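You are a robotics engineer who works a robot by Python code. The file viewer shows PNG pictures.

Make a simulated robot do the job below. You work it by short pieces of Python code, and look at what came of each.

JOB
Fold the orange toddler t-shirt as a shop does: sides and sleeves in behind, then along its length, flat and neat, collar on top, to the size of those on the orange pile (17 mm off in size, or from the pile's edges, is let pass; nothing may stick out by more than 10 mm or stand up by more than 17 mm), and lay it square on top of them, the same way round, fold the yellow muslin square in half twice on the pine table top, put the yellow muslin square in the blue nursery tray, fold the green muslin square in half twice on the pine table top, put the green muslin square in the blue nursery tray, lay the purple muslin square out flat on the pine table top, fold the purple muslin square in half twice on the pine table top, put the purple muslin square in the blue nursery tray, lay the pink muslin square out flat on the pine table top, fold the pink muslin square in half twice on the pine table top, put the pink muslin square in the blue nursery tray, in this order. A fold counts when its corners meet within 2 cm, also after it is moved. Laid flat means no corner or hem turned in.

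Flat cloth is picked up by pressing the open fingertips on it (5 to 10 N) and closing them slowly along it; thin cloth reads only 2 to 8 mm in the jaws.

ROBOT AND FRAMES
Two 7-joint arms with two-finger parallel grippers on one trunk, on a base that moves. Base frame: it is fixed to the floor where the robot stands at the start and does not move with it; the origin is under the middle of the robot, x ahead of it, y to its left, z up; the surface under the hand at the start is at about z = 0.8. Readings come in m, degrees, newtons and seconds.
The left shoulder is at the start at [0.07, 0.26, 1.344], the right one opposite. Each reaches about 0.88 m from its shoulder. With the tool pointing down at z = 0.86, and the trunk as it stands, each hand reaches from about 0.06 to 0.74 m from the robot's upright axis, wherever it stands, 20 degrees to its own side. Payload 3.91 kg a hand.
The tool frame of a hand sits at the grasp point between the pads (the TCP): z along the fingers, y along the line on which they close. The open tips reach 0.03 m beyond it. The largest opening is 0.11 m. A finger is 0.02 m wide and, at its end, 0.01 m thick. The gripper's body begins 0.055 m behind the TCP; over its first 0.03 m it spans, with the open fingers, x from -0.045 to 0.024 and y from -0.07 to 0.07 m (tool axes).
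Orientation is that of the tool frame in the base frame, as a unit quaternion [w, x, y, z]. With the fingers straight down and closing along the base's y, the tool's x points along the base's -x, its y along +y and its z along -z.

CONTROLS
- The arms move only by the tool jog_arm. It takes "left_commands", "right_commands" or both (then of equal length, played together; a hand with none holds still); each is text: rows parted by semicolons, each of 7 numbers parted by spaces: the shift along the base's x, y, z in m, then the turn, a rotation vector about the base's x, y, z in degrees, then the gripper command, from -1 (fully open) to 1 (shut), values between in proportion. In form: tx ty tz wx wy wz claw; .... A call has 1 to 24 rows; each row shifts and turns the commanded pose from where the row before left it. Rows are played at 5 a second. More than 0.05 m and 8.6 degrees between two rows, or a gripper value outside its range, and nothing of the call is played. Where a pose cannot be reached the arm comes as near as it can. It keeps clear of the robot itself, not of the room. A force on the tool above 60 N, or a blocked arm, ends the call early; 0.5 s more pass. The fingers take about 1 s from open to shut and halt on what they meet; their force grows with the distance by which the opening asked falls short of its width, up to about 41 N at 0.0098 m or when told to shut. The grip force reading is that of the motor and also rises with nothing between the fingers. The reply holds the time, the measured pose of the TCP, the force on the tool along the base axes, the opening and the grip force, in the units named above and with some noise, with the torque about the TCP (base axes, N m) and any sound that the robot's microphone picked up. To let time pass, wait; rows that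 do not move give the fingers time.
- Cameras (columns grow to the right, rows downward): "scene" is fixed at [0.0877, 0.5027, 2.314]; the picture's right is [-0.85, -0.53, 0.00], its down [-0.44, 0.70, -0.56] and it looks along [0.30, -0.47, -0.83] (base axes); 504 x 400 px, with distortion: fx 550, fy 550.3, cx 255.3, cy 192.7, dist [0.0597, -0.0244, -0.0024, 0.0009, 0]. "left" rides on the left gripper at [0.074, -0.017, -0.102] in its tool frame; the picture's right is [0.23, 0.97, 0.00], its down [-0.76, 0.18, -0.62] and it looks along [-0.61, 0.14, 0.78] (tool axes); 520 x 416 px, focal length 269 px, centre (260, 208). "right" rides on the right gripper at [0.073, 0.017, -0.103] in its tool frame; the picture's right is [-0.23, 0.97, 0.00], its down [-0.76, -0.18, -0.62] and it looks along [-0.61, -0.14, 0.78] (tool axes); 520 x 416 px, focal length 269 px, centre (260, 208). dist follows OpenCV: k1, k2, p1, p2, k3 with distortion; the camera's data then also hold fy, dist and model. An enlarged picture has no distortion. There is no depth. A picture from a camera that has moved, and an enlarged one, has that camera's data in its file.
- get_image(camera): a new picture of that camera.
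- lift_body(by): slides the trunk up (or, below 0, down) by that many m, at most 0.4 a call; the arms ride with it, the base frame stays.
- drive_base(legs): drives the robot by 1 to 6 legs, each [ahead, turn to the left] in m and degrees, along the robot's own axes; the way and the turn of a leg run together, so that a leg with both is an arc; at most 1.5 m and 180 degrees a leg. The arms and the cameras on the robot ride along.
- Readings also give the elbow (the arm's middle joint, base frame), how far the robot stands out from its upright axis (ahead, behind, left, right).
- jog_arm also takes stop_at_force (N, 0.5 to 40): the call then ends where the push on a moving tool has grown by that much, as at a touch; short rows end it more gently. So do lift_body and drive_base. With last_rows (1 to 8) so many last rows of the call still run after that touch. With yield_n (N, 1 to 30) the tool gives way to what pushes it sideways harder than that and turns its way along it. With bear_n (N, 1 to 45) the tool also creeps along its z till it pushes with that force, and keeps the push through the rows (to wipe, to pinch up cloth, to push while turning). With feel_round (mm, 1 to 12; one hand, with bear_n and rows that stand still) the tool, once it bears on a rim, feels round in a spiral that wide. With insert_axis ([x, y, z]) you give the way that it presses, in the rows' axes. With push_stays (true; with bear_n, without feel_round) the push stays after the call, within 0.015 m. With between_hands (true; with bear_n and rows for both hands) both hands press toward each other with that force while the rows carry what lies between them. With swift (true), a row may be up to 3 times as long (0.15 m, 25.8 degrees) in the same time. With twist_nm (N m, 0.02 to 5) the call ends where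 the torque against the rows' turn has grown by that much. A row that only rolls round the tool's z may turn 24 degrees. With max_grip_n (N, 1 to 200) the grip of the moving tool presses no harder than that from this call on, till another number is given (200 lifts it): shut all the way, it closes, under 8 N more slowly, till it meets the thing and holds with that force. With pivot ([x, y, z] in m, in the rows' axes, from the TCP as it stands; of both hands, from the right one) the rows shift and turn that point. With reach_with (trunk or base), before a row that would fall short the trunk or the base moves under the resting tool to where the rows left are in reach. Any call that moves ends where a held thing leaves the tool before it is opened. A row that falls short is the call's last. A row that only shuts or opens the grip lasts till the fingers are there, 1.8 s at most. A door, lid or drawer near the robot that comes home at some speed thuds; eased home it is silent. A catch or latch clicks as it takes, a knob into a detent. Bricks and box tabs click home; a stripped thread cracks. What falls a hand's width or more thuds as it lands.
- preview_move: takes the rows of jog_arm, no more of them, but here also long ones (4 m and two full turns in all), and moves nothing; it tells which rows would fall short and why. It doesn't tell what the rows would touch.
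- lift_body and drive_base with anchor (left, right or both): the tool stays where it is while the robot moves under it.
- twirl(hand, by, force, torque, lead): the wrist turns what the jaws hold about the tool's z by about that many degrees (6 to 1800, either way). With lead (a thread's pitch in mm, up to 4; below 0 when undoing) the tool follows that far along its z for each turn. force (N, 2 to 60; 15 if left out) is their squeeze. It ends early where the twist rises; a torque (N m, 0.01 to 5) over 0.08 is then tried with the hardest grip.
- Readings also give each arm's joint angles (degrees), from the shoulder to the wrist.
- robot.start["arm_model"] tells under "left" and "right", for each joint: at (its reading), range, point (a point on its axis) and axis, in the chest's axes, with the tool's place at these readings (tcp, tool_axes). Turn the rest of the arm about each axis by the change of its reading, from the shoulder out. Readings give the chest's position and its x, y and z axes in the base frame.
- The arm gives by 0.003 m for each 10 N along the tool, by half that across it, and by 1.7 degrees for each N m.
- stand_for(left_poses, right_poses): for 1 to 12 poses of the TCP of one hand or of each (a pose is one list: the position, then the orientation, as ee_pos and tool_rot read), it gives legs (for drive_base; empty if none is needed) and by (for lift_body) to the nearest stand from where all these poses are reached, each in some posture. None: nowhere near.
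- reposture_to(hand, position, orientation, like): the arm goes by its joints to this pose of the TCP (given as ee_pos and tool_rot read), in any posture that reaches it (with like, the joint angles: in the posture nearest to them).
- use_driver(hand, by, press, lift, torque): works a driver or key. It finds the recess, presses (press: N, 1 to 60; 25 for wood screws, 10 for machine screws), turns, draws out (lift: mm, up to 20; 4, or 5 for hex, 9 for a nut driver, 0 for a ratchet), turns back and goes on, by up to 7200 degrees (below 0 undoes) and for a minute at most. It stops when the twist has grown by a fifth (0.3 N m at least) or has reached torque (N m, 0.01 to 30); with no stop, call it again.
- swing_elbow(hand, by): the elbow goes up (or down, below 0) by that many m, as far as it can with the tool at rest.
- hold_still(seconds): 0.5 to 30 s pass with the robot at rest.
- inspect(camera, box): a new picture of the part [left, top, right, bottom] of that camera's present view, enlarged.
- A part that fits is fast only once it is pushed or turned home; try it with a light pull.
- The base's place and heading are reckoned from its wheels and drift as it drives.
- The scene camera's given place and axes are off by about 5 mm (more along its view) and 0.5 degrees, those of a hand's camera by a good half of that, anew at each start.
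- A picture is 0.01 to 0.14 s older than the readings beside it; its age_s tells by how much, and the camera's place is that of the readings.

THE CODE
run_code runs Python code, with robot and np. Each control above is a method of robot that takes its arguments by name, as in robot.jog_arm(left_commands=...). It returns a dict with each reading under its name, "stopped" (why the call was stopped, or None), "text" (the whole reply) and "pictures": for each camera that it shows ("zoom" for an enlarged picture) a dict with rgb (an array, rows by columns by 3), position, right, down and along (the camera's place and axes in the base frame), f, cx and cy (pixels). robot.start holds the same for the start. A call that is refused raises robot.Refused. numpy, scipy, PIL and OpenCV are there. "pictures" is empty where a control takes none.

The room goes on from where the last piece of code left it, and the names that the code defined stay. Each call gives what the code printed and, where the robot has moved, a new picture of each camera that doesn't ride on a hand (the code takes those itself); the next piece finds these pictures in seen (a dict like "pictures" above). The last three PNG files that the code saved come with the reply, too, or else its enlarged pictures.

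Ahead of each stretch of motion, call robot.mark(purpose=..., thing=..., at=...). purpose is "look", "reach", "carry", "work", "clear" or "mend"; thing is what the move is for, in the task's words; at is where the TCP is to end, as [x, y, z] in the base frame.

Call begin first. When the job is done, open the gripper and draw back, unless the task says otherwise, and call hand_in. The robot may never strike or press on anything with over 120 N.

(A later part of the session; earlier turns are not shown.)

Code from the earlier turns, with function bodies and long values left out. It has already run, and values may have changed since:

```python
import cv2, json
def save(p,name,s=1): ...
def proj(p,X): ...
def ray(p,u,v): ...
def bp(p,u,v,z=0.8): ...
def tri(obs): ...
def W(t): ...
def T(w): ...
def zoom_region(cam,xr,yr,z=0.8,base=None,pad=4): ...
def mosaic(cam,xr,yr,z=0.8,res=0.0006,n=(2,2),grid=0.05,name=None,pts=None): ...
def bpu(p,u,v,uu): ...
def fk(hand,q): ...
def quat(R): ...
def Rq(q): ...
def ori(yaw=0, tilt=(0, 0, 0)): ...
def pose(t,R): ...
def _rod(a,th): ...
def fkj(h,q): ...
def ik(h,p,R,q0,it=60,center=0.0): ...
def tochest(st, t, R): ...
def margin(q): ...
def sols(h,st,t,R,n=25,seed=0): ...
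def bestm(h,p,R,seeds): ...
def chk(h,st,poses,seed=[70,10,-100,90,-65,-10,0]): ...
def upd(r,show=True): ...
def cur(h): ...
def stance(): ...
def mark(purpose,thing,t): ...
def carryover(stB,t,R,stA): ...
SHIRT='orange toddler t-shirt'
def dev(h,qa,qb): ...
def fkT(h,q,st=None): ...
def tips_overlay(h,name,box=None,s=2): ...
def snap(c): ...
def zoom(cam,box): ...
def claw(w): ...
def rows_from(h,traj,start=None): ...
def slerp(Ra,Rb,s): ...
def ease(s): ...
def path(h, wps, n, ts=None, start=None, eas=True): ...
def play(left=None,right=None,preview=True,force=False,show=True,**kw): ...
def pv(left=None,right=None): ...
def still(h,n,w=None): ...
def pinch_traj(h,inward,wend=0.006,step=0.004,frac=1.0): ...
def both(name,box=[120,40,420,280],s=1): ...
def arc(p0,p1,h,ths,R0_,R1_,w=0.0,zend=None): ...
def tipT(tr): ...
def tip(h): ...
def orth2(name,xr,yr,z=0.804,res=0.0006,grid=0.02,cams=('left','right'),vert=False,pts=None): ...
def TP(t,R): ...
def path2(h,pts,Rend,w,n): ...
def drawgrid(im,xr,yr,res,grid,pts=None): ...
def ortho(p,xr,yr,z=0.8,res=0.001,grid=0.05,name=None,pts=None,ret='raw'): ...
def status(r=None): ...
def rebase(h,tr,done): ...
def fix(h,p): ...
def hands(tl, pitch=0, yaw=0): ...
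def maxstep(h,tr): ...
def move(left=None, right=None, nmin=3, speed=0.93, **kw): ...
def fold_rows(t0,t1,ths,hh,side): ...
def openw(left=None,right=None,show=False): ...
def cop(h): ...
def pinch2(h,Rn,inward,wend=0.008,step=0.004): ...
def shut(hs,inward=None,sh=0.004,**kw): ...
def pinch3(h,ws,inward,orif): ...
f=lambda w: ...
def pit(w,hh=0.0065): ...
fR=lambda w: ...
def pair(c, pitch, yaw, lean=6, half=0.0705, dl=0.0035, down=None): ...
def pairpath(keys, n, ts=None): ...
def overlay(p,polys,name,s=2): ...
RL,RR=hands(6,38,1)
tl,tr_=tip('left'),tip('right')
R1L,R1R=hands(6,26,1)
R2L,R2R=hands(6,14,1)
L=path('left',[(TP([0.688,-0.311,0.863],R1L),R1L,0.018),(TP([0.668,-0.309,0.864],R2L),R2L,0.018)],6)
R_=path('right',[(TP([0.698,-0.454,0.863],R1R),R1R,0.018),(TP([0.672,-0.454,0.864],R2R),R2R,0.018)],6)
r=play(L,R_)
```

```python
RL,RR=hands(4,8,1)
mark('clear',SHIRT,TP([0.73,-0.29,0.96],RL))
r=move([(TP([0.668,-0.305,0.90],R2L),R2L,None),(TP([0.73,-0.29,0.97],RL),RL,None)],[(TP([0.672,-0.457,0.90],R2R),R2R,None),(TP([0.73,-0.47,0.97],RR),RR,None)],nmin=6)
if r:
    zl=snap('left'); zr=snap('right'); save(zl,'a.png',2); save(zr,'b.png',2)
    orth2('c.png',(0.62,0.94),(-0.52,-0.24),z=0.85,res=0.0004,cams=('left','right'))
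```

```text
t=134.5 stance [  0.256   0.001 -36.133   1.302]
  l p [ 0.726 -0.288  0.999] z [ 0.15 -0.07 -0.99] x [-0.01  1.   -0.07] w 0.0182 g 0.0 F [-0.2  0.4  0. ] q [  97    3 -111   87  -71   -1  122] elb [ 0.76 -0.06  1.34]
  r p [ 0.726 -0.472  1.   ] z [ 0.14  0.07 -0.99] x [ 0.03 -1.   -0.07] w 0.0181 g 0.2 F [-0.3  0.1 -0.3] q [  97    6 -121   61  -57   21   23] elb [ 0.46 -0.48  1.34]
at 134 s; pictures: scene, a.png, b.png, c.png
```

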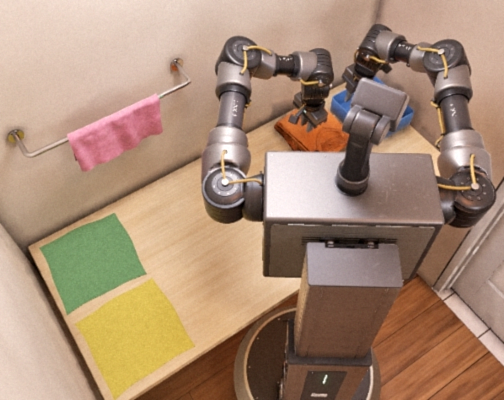

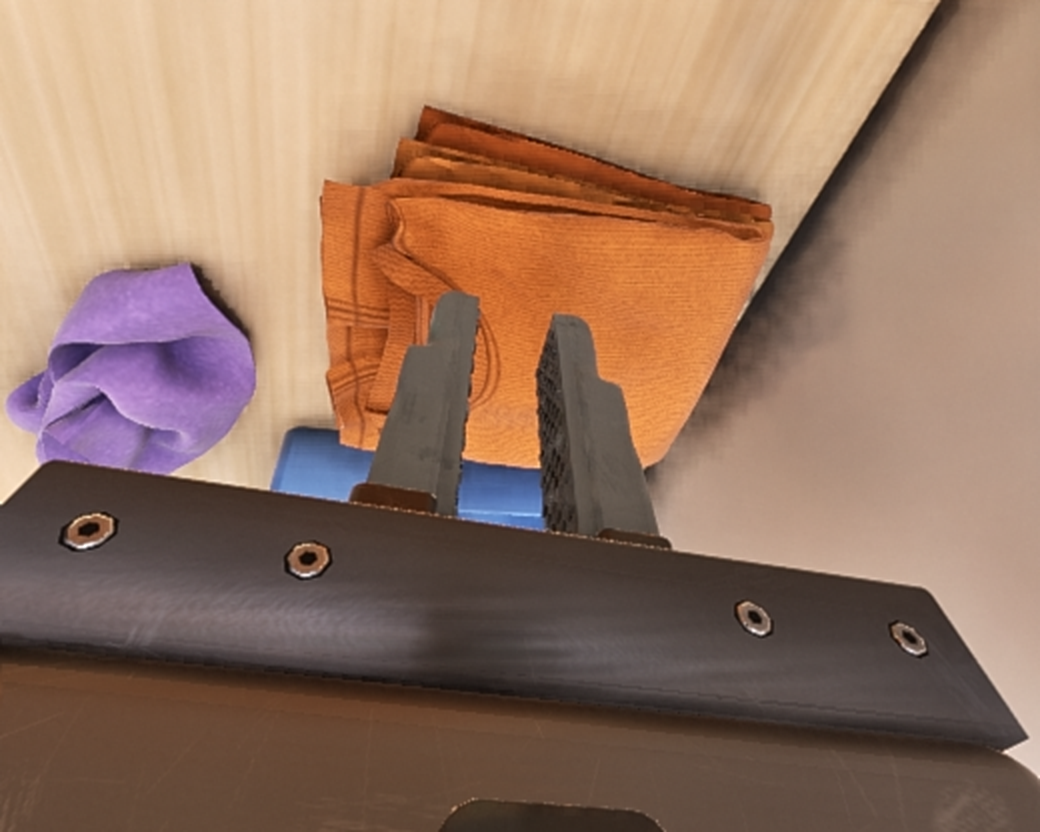

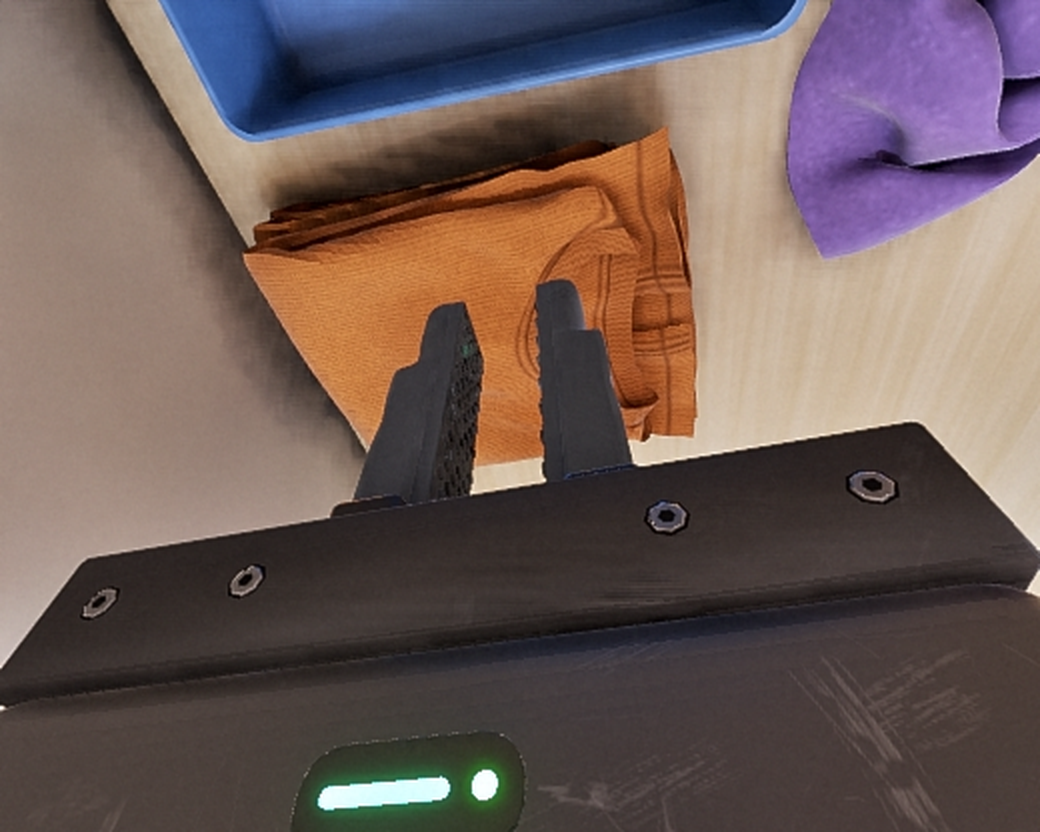

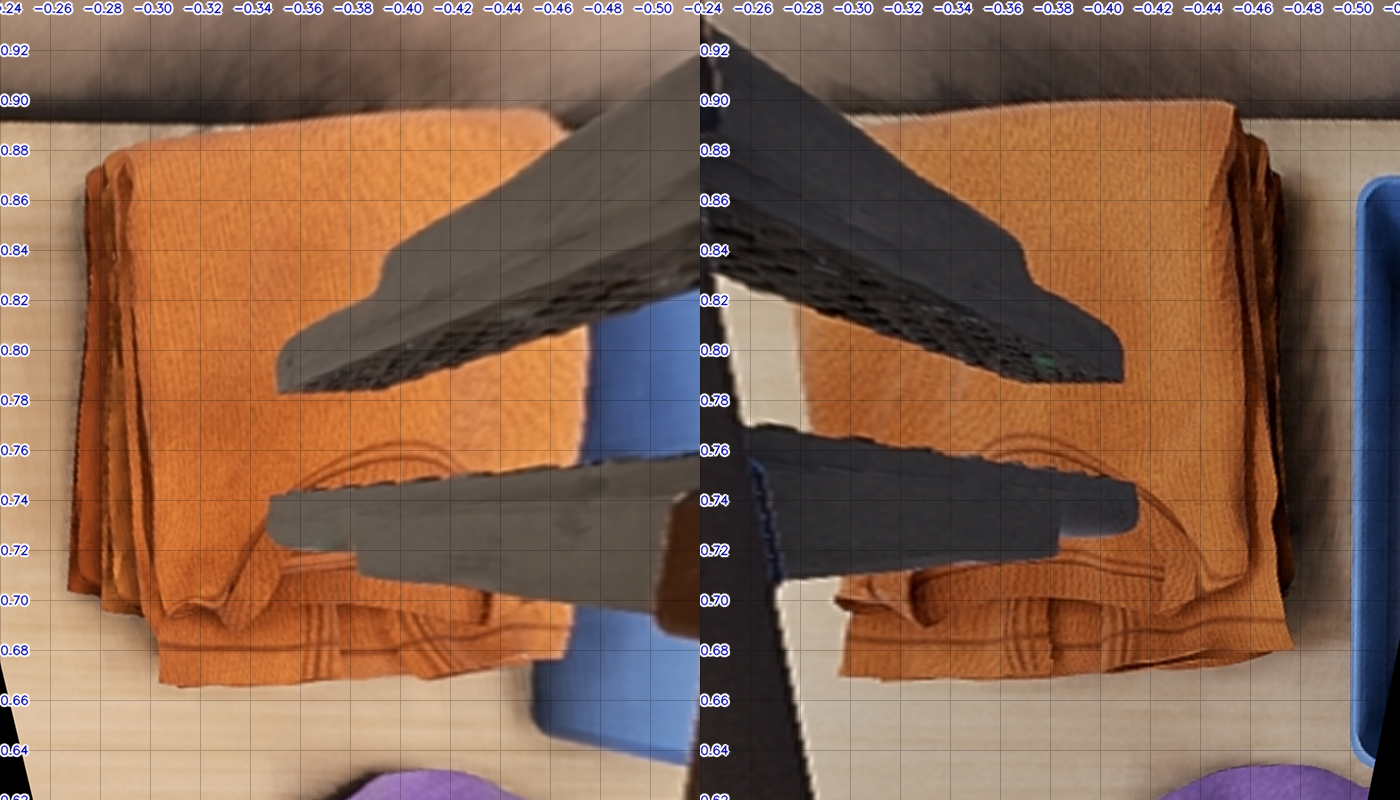

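```python
zl=zoom('left',[130,70,320,240]); zr=zoom('right',[210,55,400,230]); save(zl,'a.png',2); save(zr,'b.png',2)
ps=zoom('scene',[265,95,355,165]); save(ps,'c.png',2)
```

```text
at 134 s; pictures: a.png, b.png, c.png
```

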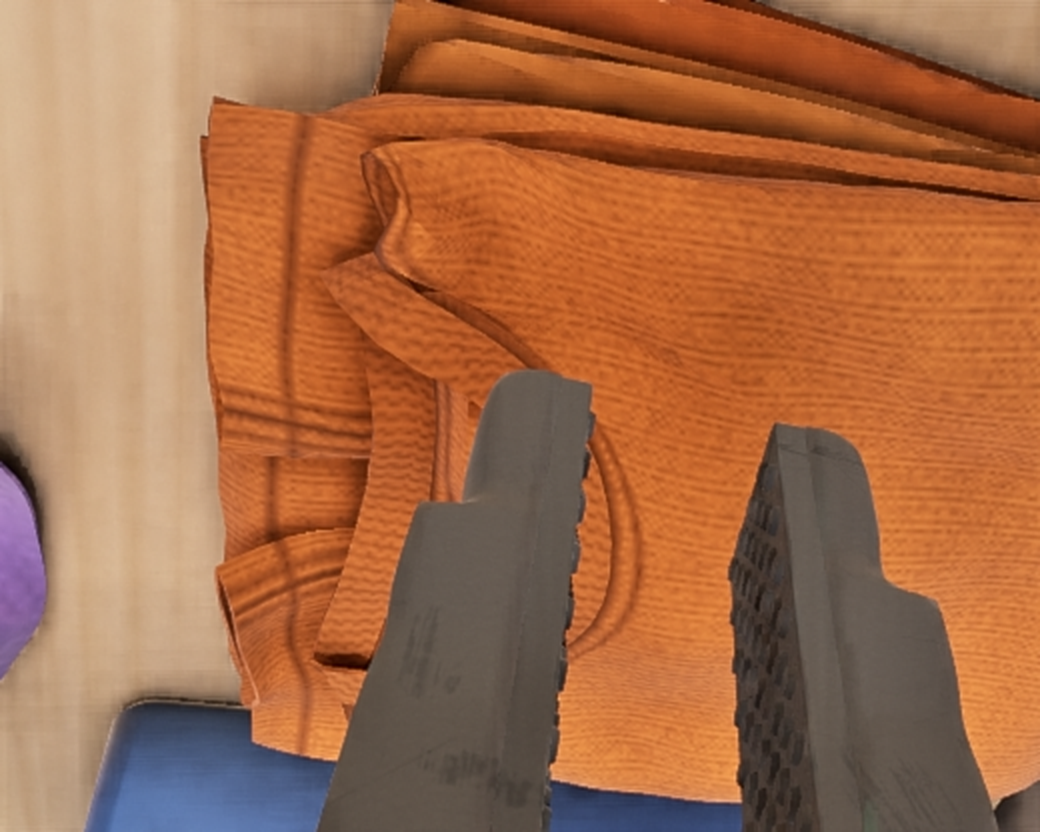

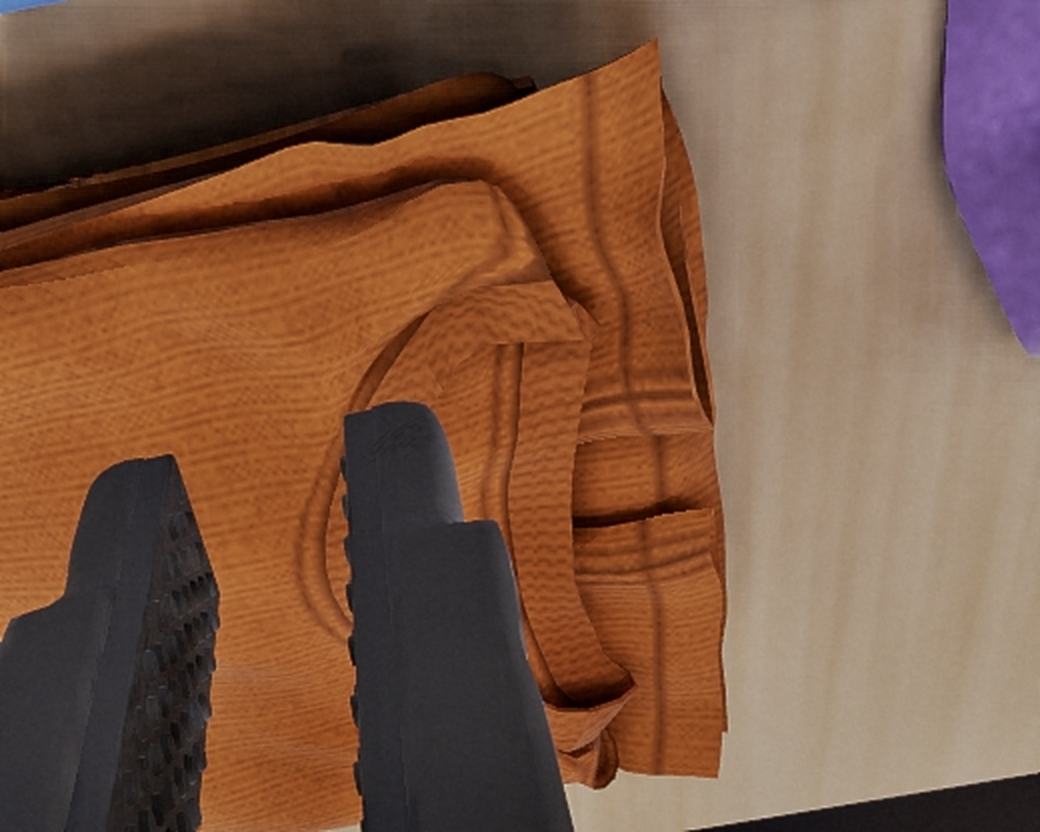

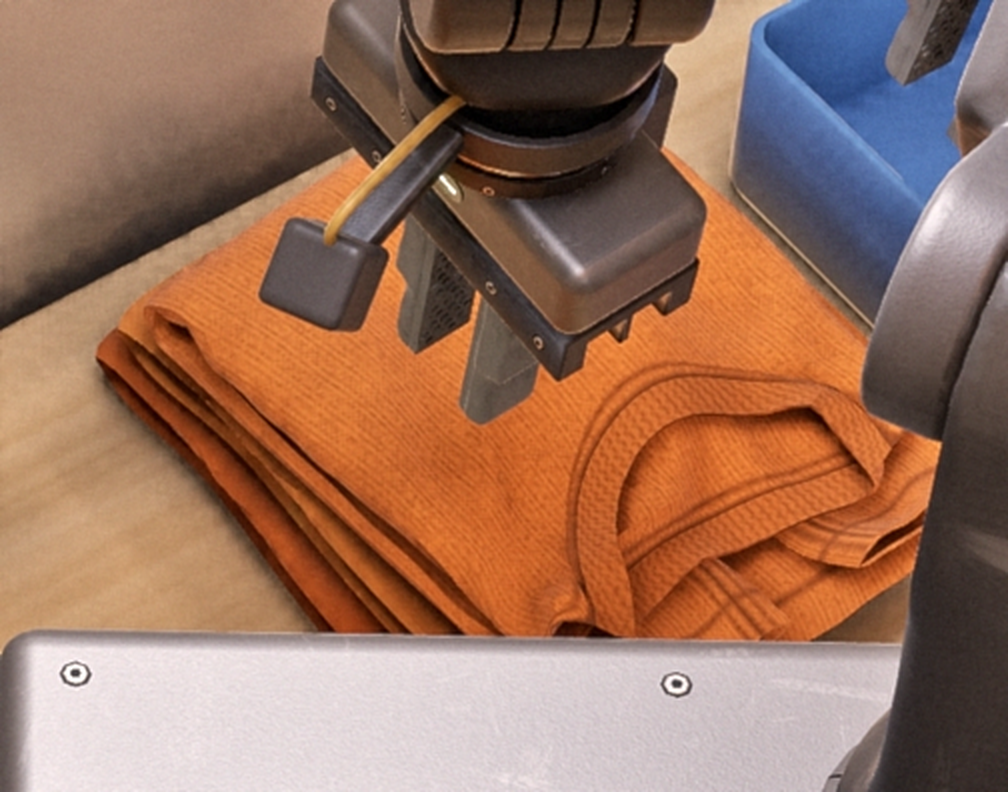

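```python
for nm,a,b in [('collar L',(322,272),(634,685)),('collar R',(316,657),(583,341)),('shoulder L',(366,156),(600,788)),('hem L',(214,98),(718,777)),('hem R',(252,742),(657,40)),('flapR inner',(218,568),(714,425)),('flapL inner',(222,443),(716,510))]:
    X,e=tri([(zl,a[0]/2,a[1]/2),(zr,b[0]/2,b[1]/2)]); print(nm,T(X).round(4),e)
for z in (0.848,0.855): print('shoulder R',T(bp(zr,490/2,182/2,z)))
def dense_height(pa,pb,xr,yr,zs,res=0.001,win=13):
    best=None
    for z in zs:
        A=cv2.cvtColor(ortho(pa,xr,yr,z,res,grid=0),cv2.COLOR_RGB2GRAY).astype(np.float32); B=cv2.cvtColor(ortho(pb,xr,yr,z,res,grid=0),cv2.COLOR_RGB2GRAY).astype(np.float32)
        bl=lambda x:cv2.GaussianBlur(x,(0,0),win/3)
        A=A-cv2.GaussianBlur(A,(0,0),3); B=B-cv2.GaussianBlur(B,(0,0),3)
        n=bl(A*B)/np.sqrt(bl(A*A)*bl(B*B)+1e-3)
        if best is None: best=n.copy(); H=np.full_like(n,z)
        else: m=n>best; best[m]=n[m]; H[m]=z
    return H,best
fl=zoom('left',[140,70,400,250]); fr=zoom('right',[110,55,370,245])
print('fold L corner',[T(bp(fl,*[c/2 for c in (0,0)],0.85))][0:0])
save(fl,'a.png',2); save(fr,'b.png',2)
```

```text
collar L [ 0.688 -0.332  0.852] [0.001, 0.001]
collar R [ 0.694 -0.427  0.857] [0.0019, 0.0019]
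shoulder L [ 0.696 -0.304  0.861] [0.0028, 0.0028]
hem L [ 0.669 -0.301  0.856] [0.0007, 0.0007]
hem R [ 0.678 -0.474  0.842] [0.0012, 0.0012]
flapR inner [ 0.67  -0.404  0.856] [0.0006, 0.0006]
flapL inner [ 0.669 -0.377  0.847] [0.0002, 0.0002]
shoulder R [ 0.71  -0.457  0.848]
shoulder R [ 0.71  -0.46   0.855]
fold L corner []
at 134 s; pictures: a.png, b.png
```

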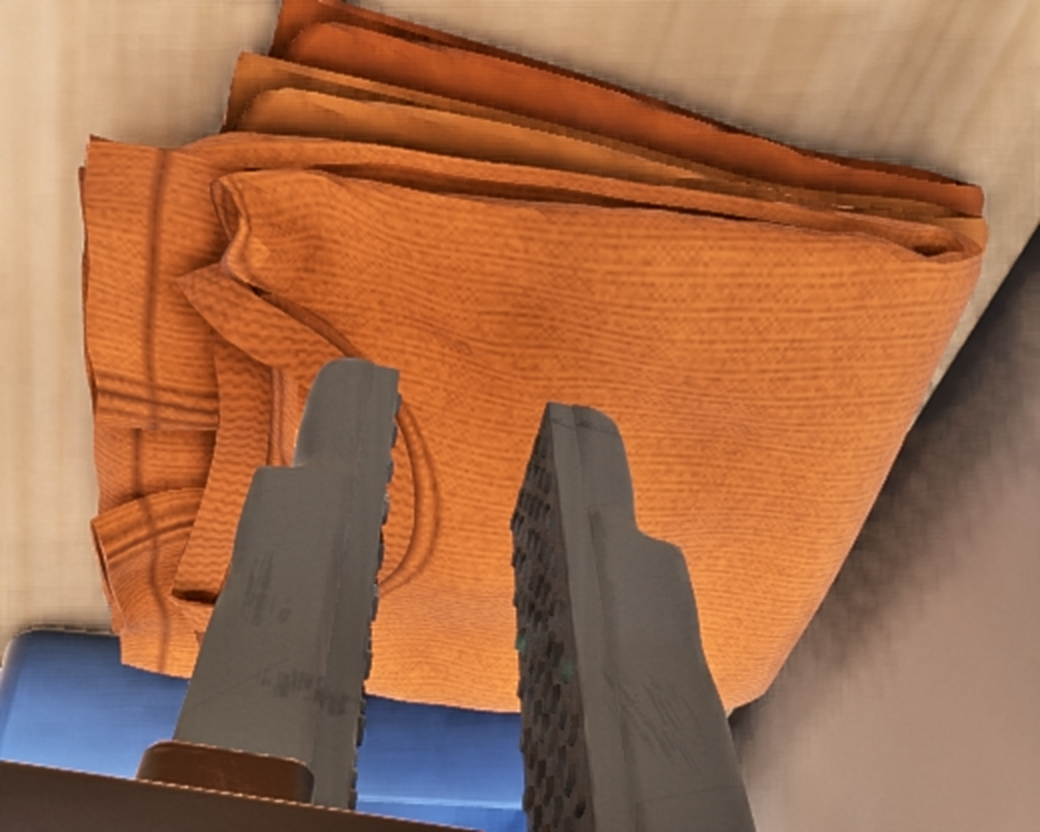

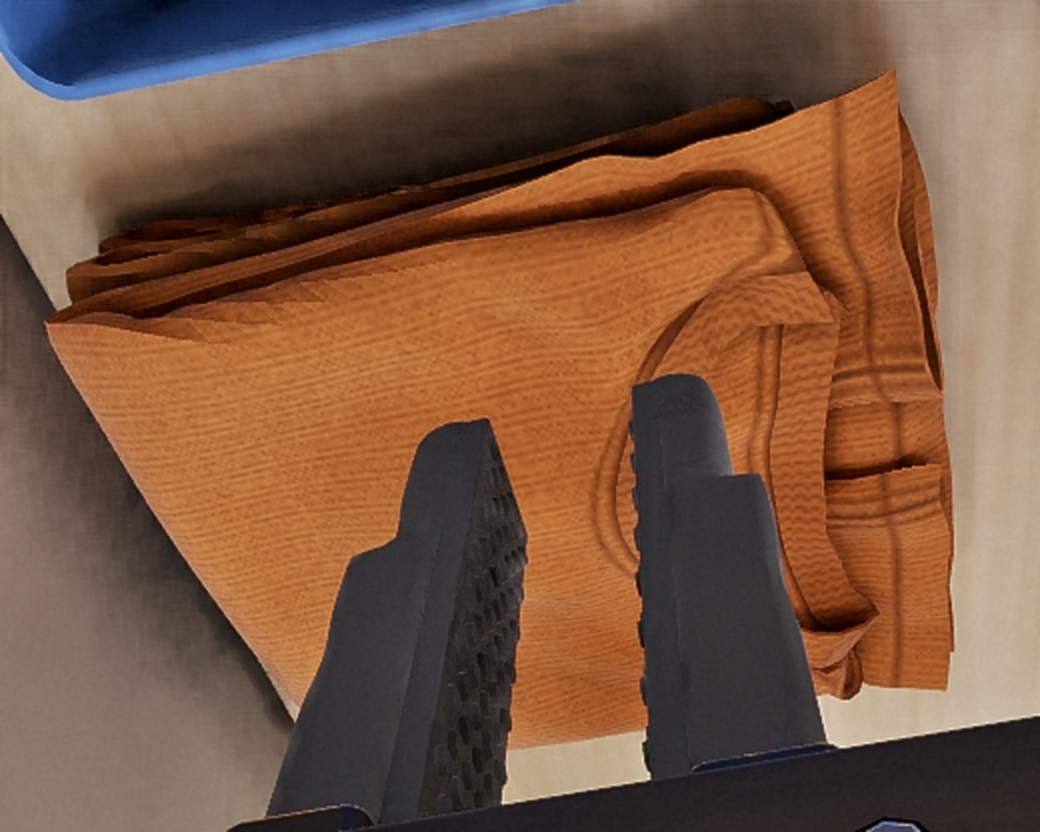

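```python
RL,_=hands(11,40,3); _,RR=hands(5,40,3)
tL=np.array([0.703,-0.316,0.852]); tR=np.array([0.712,-0.446,0.849])
mark('mend',SHIRT,TP(tL,RL))
r=move([(TP(tL+[-0.002,0,0.04],RL),RL,0.034),(TP(tL,RL),RL,0.034)],[(TP(tR+[-0.002,0,0.04],RR),RR,0.034),(TP(tR,RR),RR,0.034)],nmin=9,speed=0.7)
if r: both('a.png',[150,70,390,262])
```

```text
t=137.1 stance [  0.256   0.001 -36.12    1.3  ]
  l p [ 0.683 -0.311  0.875] z [ 0.64 -0.16 -0.75] x [ 0.07  0.99 -0.15] w 0.0321 g 0.0 F [0.  0.2 0. ] q [  82  -20 -130   77  -77  -34  143] elb [ 0.65 -0.16  1.23]
  r p [ 0.692 -0.45   0.872] z [ 0.63  0.12 -0.76] x [ 0.1  -0.99 -0.06] w 0.0315 g 0.0 F [-0.2 -1.5  0.9] q [  77   27 -117   86  -15  -15    9] elb [ 0.35 -0.57  1.21]
at 137 s; pictures: scene, a.png
```

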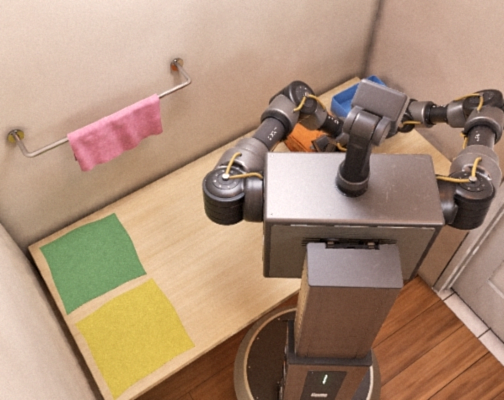

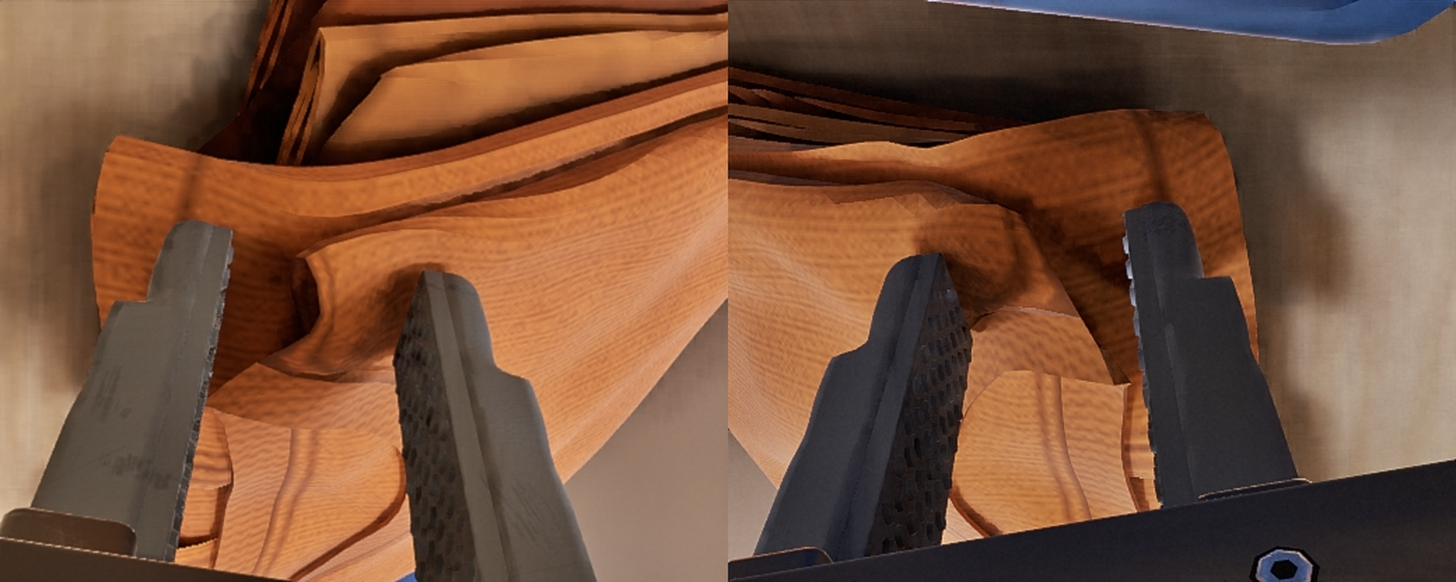

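```python
tL2=tL+[0.005,0,0.0]; tR2=tR+[0.007,0,0.0]
mark('mend',SHIRT,TP(tL2,RL))
ws=[0.027,0.022,0.017,0.012]
L=[(TP(tL+(tL2-tL)*(i+1)/4,RL),RL,w) for i,w in enumerate(ws)]; R_=[(TP(tR+(tR2-tR)*(i+1)/4,RR),RR,w) for i,w in enumerate(ws)]
r=play(L+[L[-1]],R_+[R_[-1]]); both('a.png',[170,90,370,250])
r=shut(['left','right']); both('b.png',[170,90,370,250])
```

```text
t=139.1 stance [  0.256   0.001 -36.133   1.3  ]
  l p [ 0.689 -0.311  0.875] z [ 0.64 -0.16 -0.75] x [ 0.07  0.99 -0.15] w 0.0123 g 0.2 F [0.1 0.3 0.4] q [  81  -19 -129   76  -78  -35  142] elb [ 0.65 -0.15  1.23]
  r p [ 0.701 -0.45   0.872] z [ 0.63  0.12 -0.76] x [ 0.11 -0.99 -0.07] w 0.0123 g 1.6 F [-1.2 -0.4  0.6] q [  77   25 -117   84  -16  -14    9] elb [ 0.35 -0.56  1.21]
  * left_mean force : [0.77, -0.16, 2.42]
  * right_mean force : [-0.17, -1.03, 2.8]
t=145.1 stance [  0.256   0.001 -36.133   1.3  ]
  l p [ 0.689 -0.311  0.876] z [ 0.64 -0.16 -0.75] x [ 0.07  0.99 -0.14] w 0.0040 g 15.7 F [0.8 0.2 2.6] q [  81  -19 -129   76  -78  -35  142] elb [ 0.65 -0.15  1.23]
  r p [ 0.702 -0.449  0.873] z [ 0.64  0.12 -0.76] x [ 0.11 -0.99 -0.06] w 0.0046 g 7.8 F [ 0.1 -1.   2.9] q [  77   25 -117   84  -16  -14    9] elb [ 0.35 -0.56  1.21]
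at 145 s; pictures: scene, a.png, b.png
```

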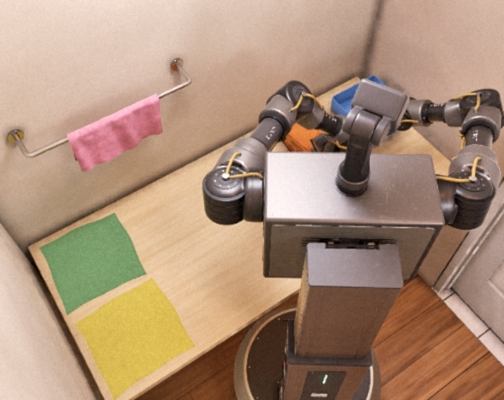

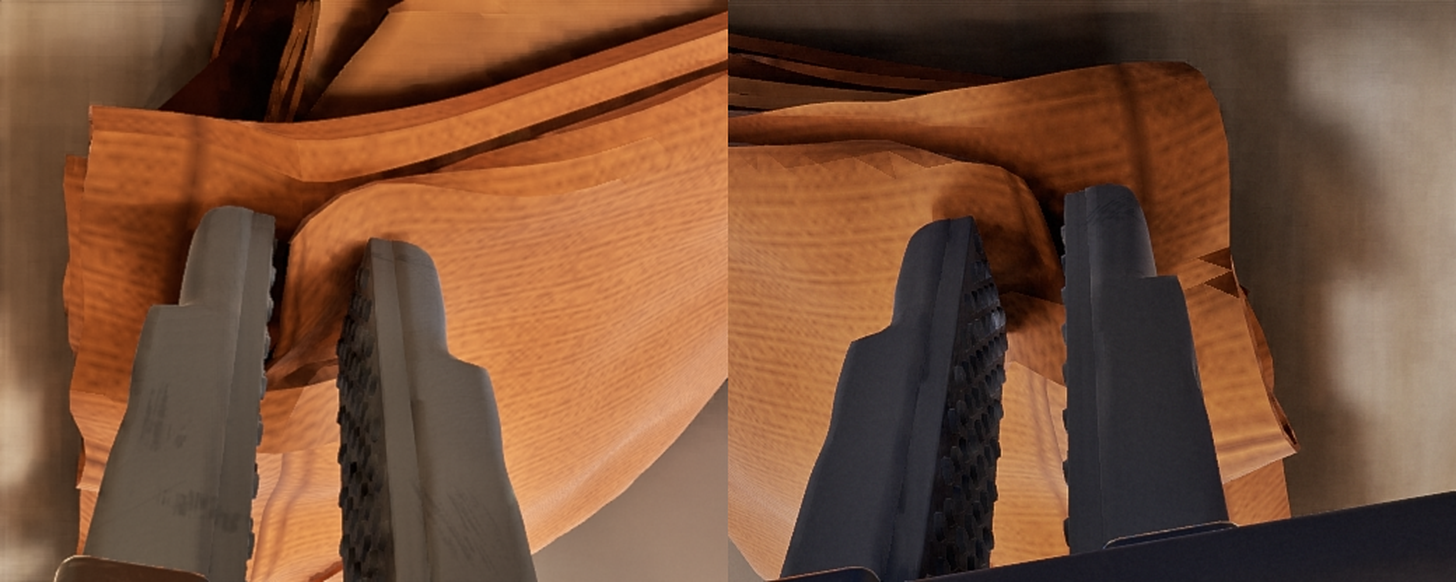

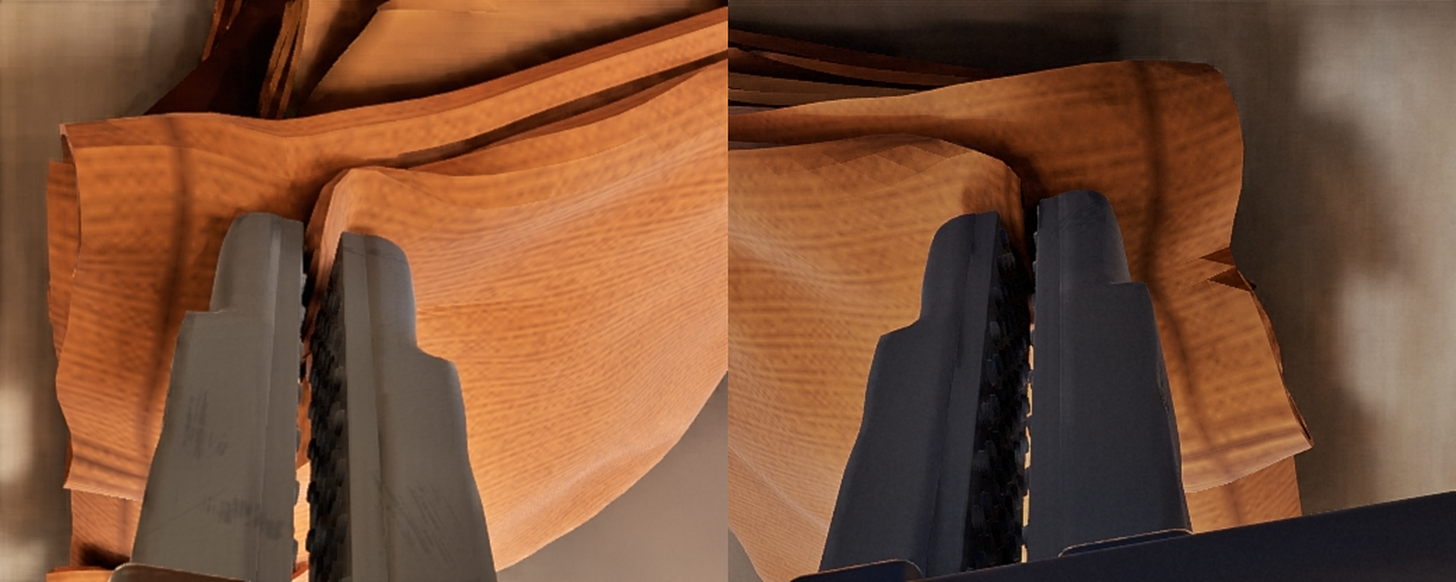

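```python
RL1,_=hands(10,30,3); _,RR1=hands(5,30,3)
mark('mend',SHIRT,TP([0.681,-0.317,0.875],RL1))
r=move([(TP([0.706,-0.316,0.872],RL),RL,0),(TP([0.694,-0.3165,0.888],RL1),RL1,0),(TP([0.681,-0.317,0.878],RL1),RL1,0)],[(TP([0.717,-0.446,0.87],RR),RR,0),(TP([0.704,-0.448,0.886],RR1),RR1,0),(TP([0.689,-0.450,0.875],RR1),RR1,0)],nmin=9)
if r:
    both('a.png',[100,20,440,292])
    orth2('c.png',(0.62,0.94),(-0.52,-0.24),z=0.848,res=0.0004,cams=('left','right'))
```

```text
t=148.1 stance [  0.256   0.001 -36.133   1.301]
  l p [ 0.666 -0.313  0.902] z [ 0.5  -0.15 -0.85] x [ 0.03  0.99 -0.15] w 0.0036 g 13.4 F [0.3 0.  0. ] q [  85  -15 -120   83  -77  -29  140] elb [ 0.68 -0.14  1.25]
  r p [ 0.674 -0.454  0.9  ] z [ 0.49  0.11 -0.87] x [ 0.09 -0.99 -0.08] w 0.0023 g 41.3 F [ 0.1 -0.1 -0.3] q [  84   26 -118   88  -30  -11   19] elb [ 0.36 -0.57  1.25]
at 149 s; pictures: scene, a.png, c.png
```

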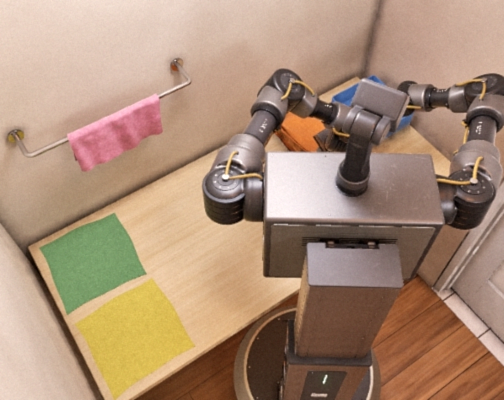

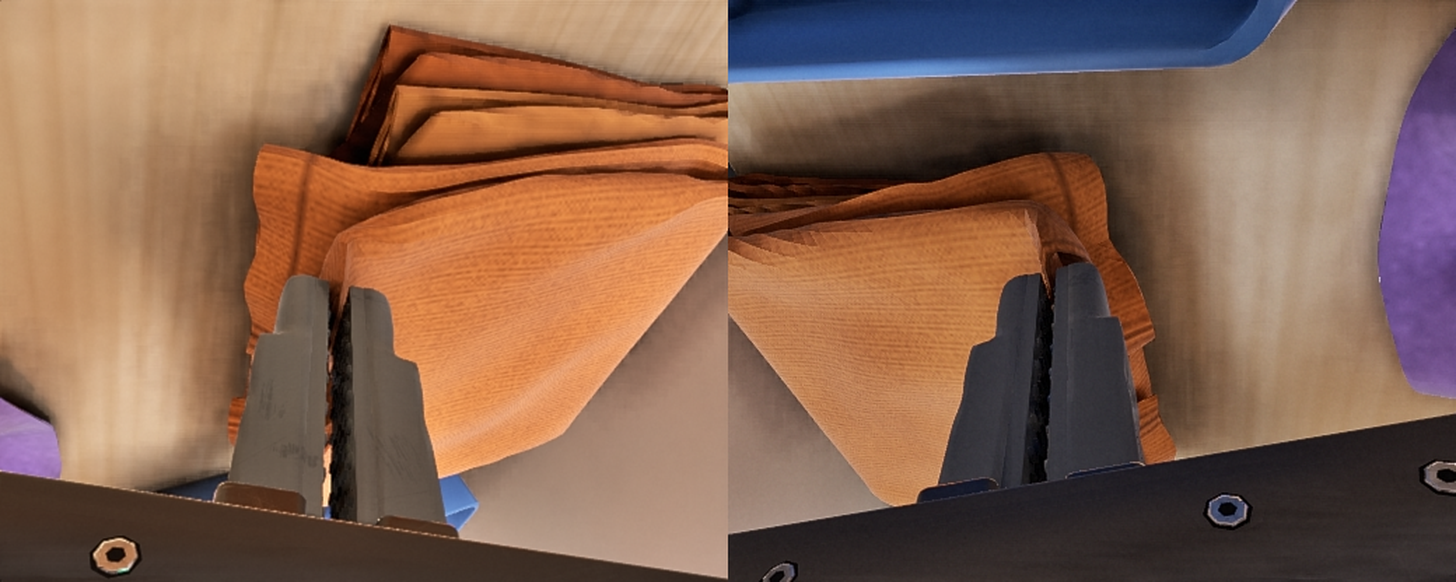

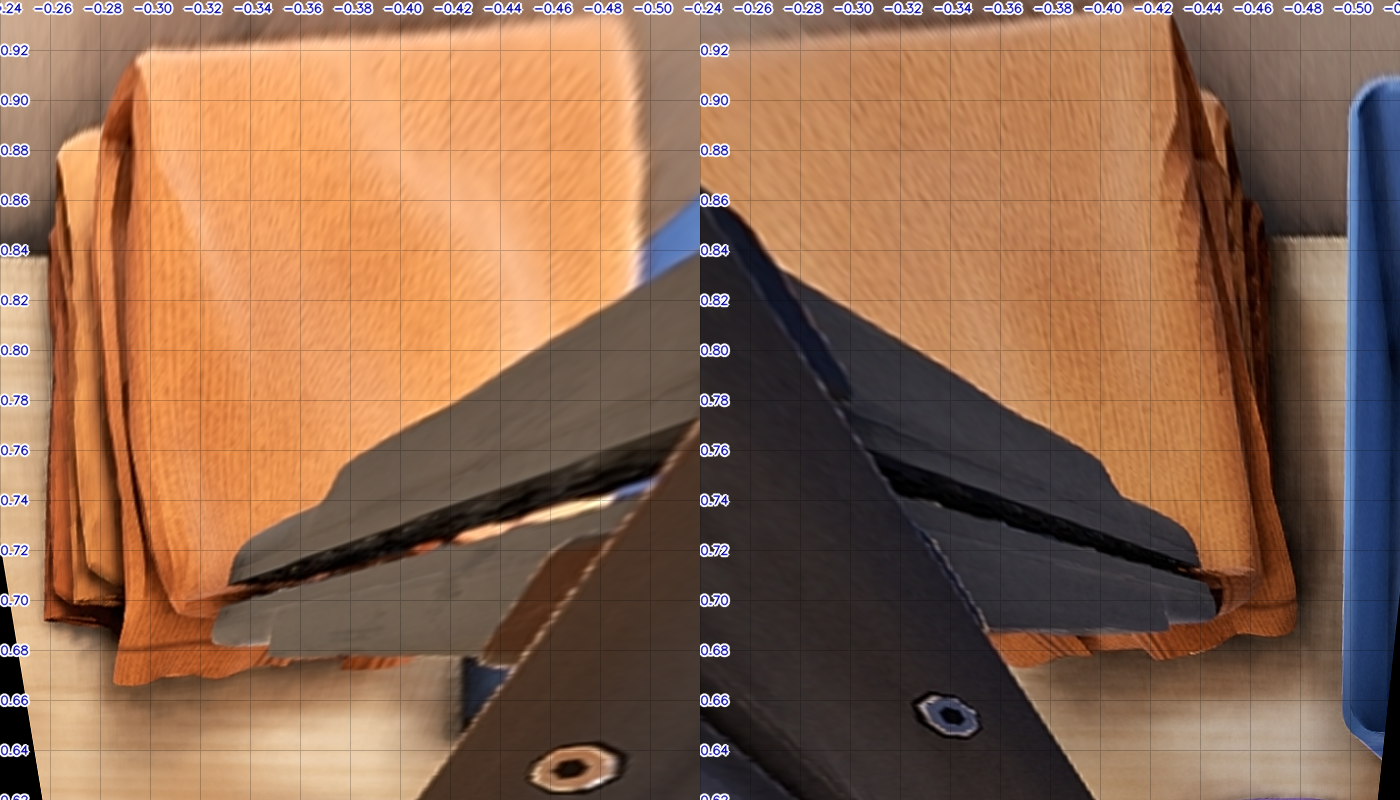

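```python
mark('mend',SHIRT,TP([0.676,-0.317,0.862],RL1))
r=move([(TP([0.675,-0.317,0.864],RL1),RL1,0)],[(TP([0.683,-0.451,0.860],RR1),RR1,0)],nmin=3,show=False)
openw(0.02,0.02)
both('a.png',[100,20,440,292])
RL2,_=hands(15,32,3); _,RR2=hands(5,34,3)
r=move([(TP([0.660,-0.316,0.868],RL2),RL2,0.034),(TP([0.655,-0.316,0.862],RL2),RL2,0.046)],[(TP([0.668,-0.452,0.864],RR2),RR2,0.034),(TP([0.663,-0.452,0.858],RR2),RR2,0.046)],nmin=5)
if r:
    both('b.png',[100,20,440,292])
    orth2('c.png',(0.62,0.80),(-0.52,-0.24),z=0.85,res=0.0004,cams=('left','right'))
```

```text
open {'left': 0.0198, 'right': 0.0203}
t=152.2 stance [  0.256   0.001 -36.125   1.301]
  l p [ 0.64  -0.31   0.887] z [ 0.53 -0.23 -0.82] x [ 0.09  0.97 -0.22] w 0.0456 g 0.1 F [0.3 0.1 0. ] q [  83  -18 -124   87  -77  -36  147] elb [ 0.67 -0.15  1.24]
  r p [ 0.646 -0.456  0.883] z [ 0.55  0.12 -0.83] x [ 0.1  -0.99 -0.07] w 0.0462 g 0.0 F [ 0.1  0.  -0.4] q [  81   31 -118   94  -23  -16   13] elb [ 0.33 -0.58  1.23]
at 153 s; pictures: scene, a.png, b.png, c.png
```

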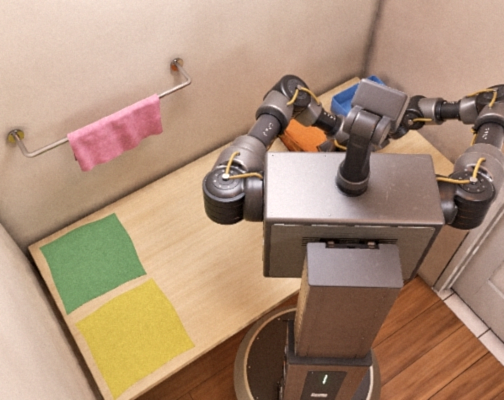

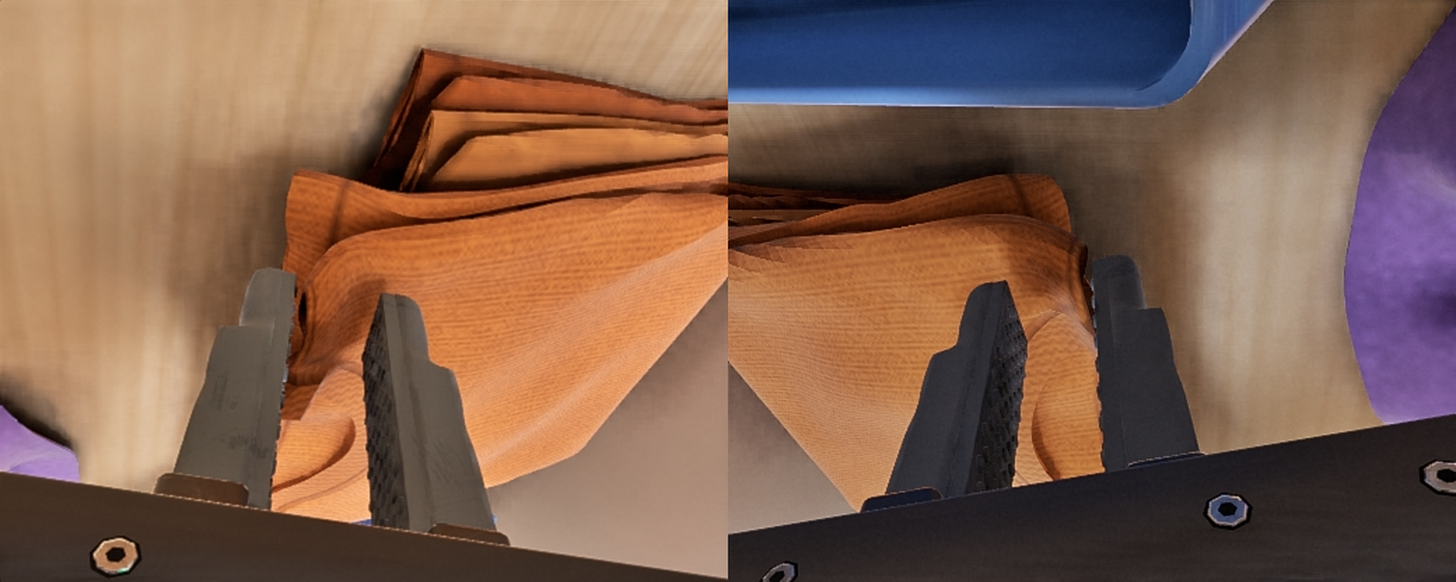

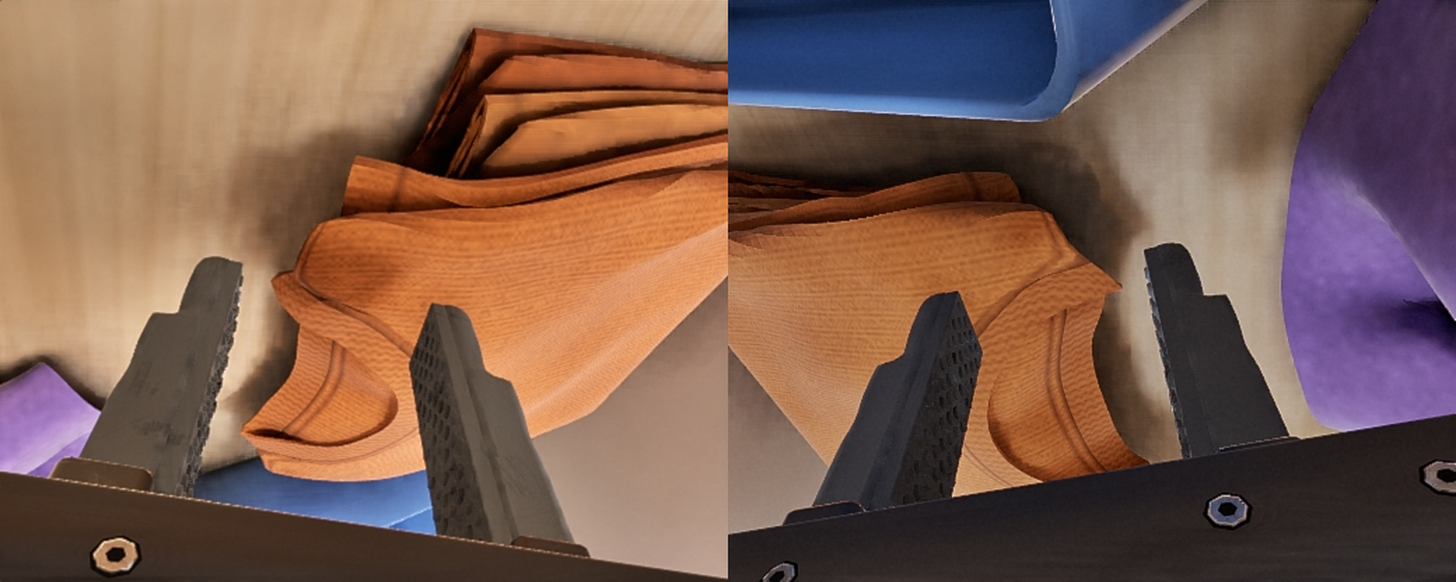

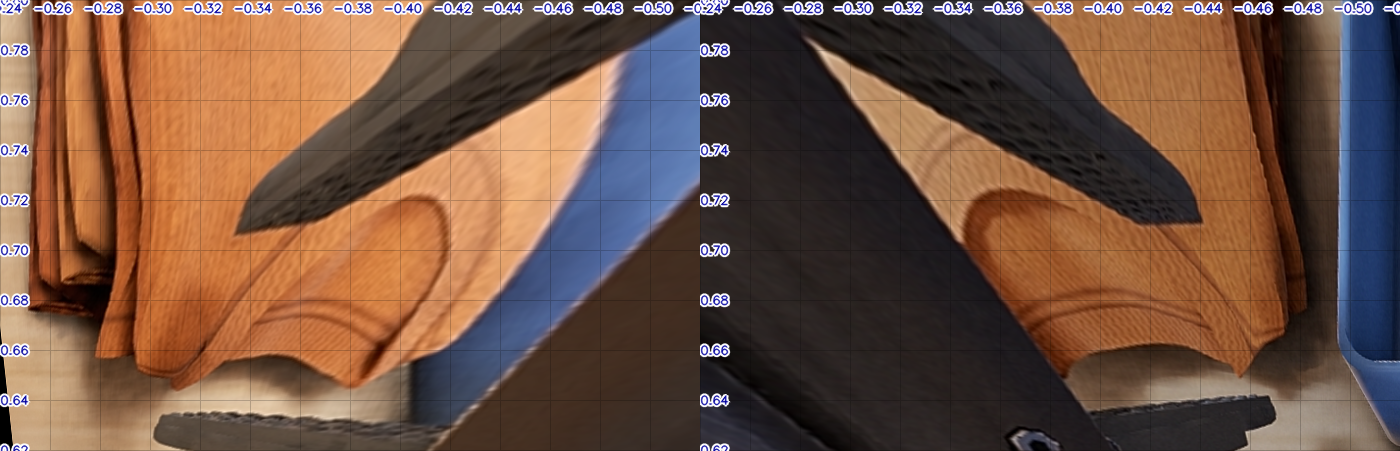

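```python
zl=zoom('left',[170,60,390,260]); zr=zoom('right',[150,60,370,260]); save(zl,'a.png',2); save(zr,'b.png',2)
pl=zoom('left',[100,20,440,292]); pr=zoom('right',[100,20,440,292])
for nm,a,b in [('collar L',(272,279),(1145-728,463)),('collar R',(243,435),(1121-728,291))]:
    X,e=tri([(pl,a[0]/1.4,a[1]/1.4),(pr,b[0]/1.4,b[1]/1.4)]); print(nm,T(X).round(4),e)
```

```text
collar L [ 0.666 -0.343  0.821] [0.0026, 0.0026]
collar R [ 0.665 -0.433  0.824] [0.0011, 0.0011]
at 153 s; pictures: a.png, b.png
```

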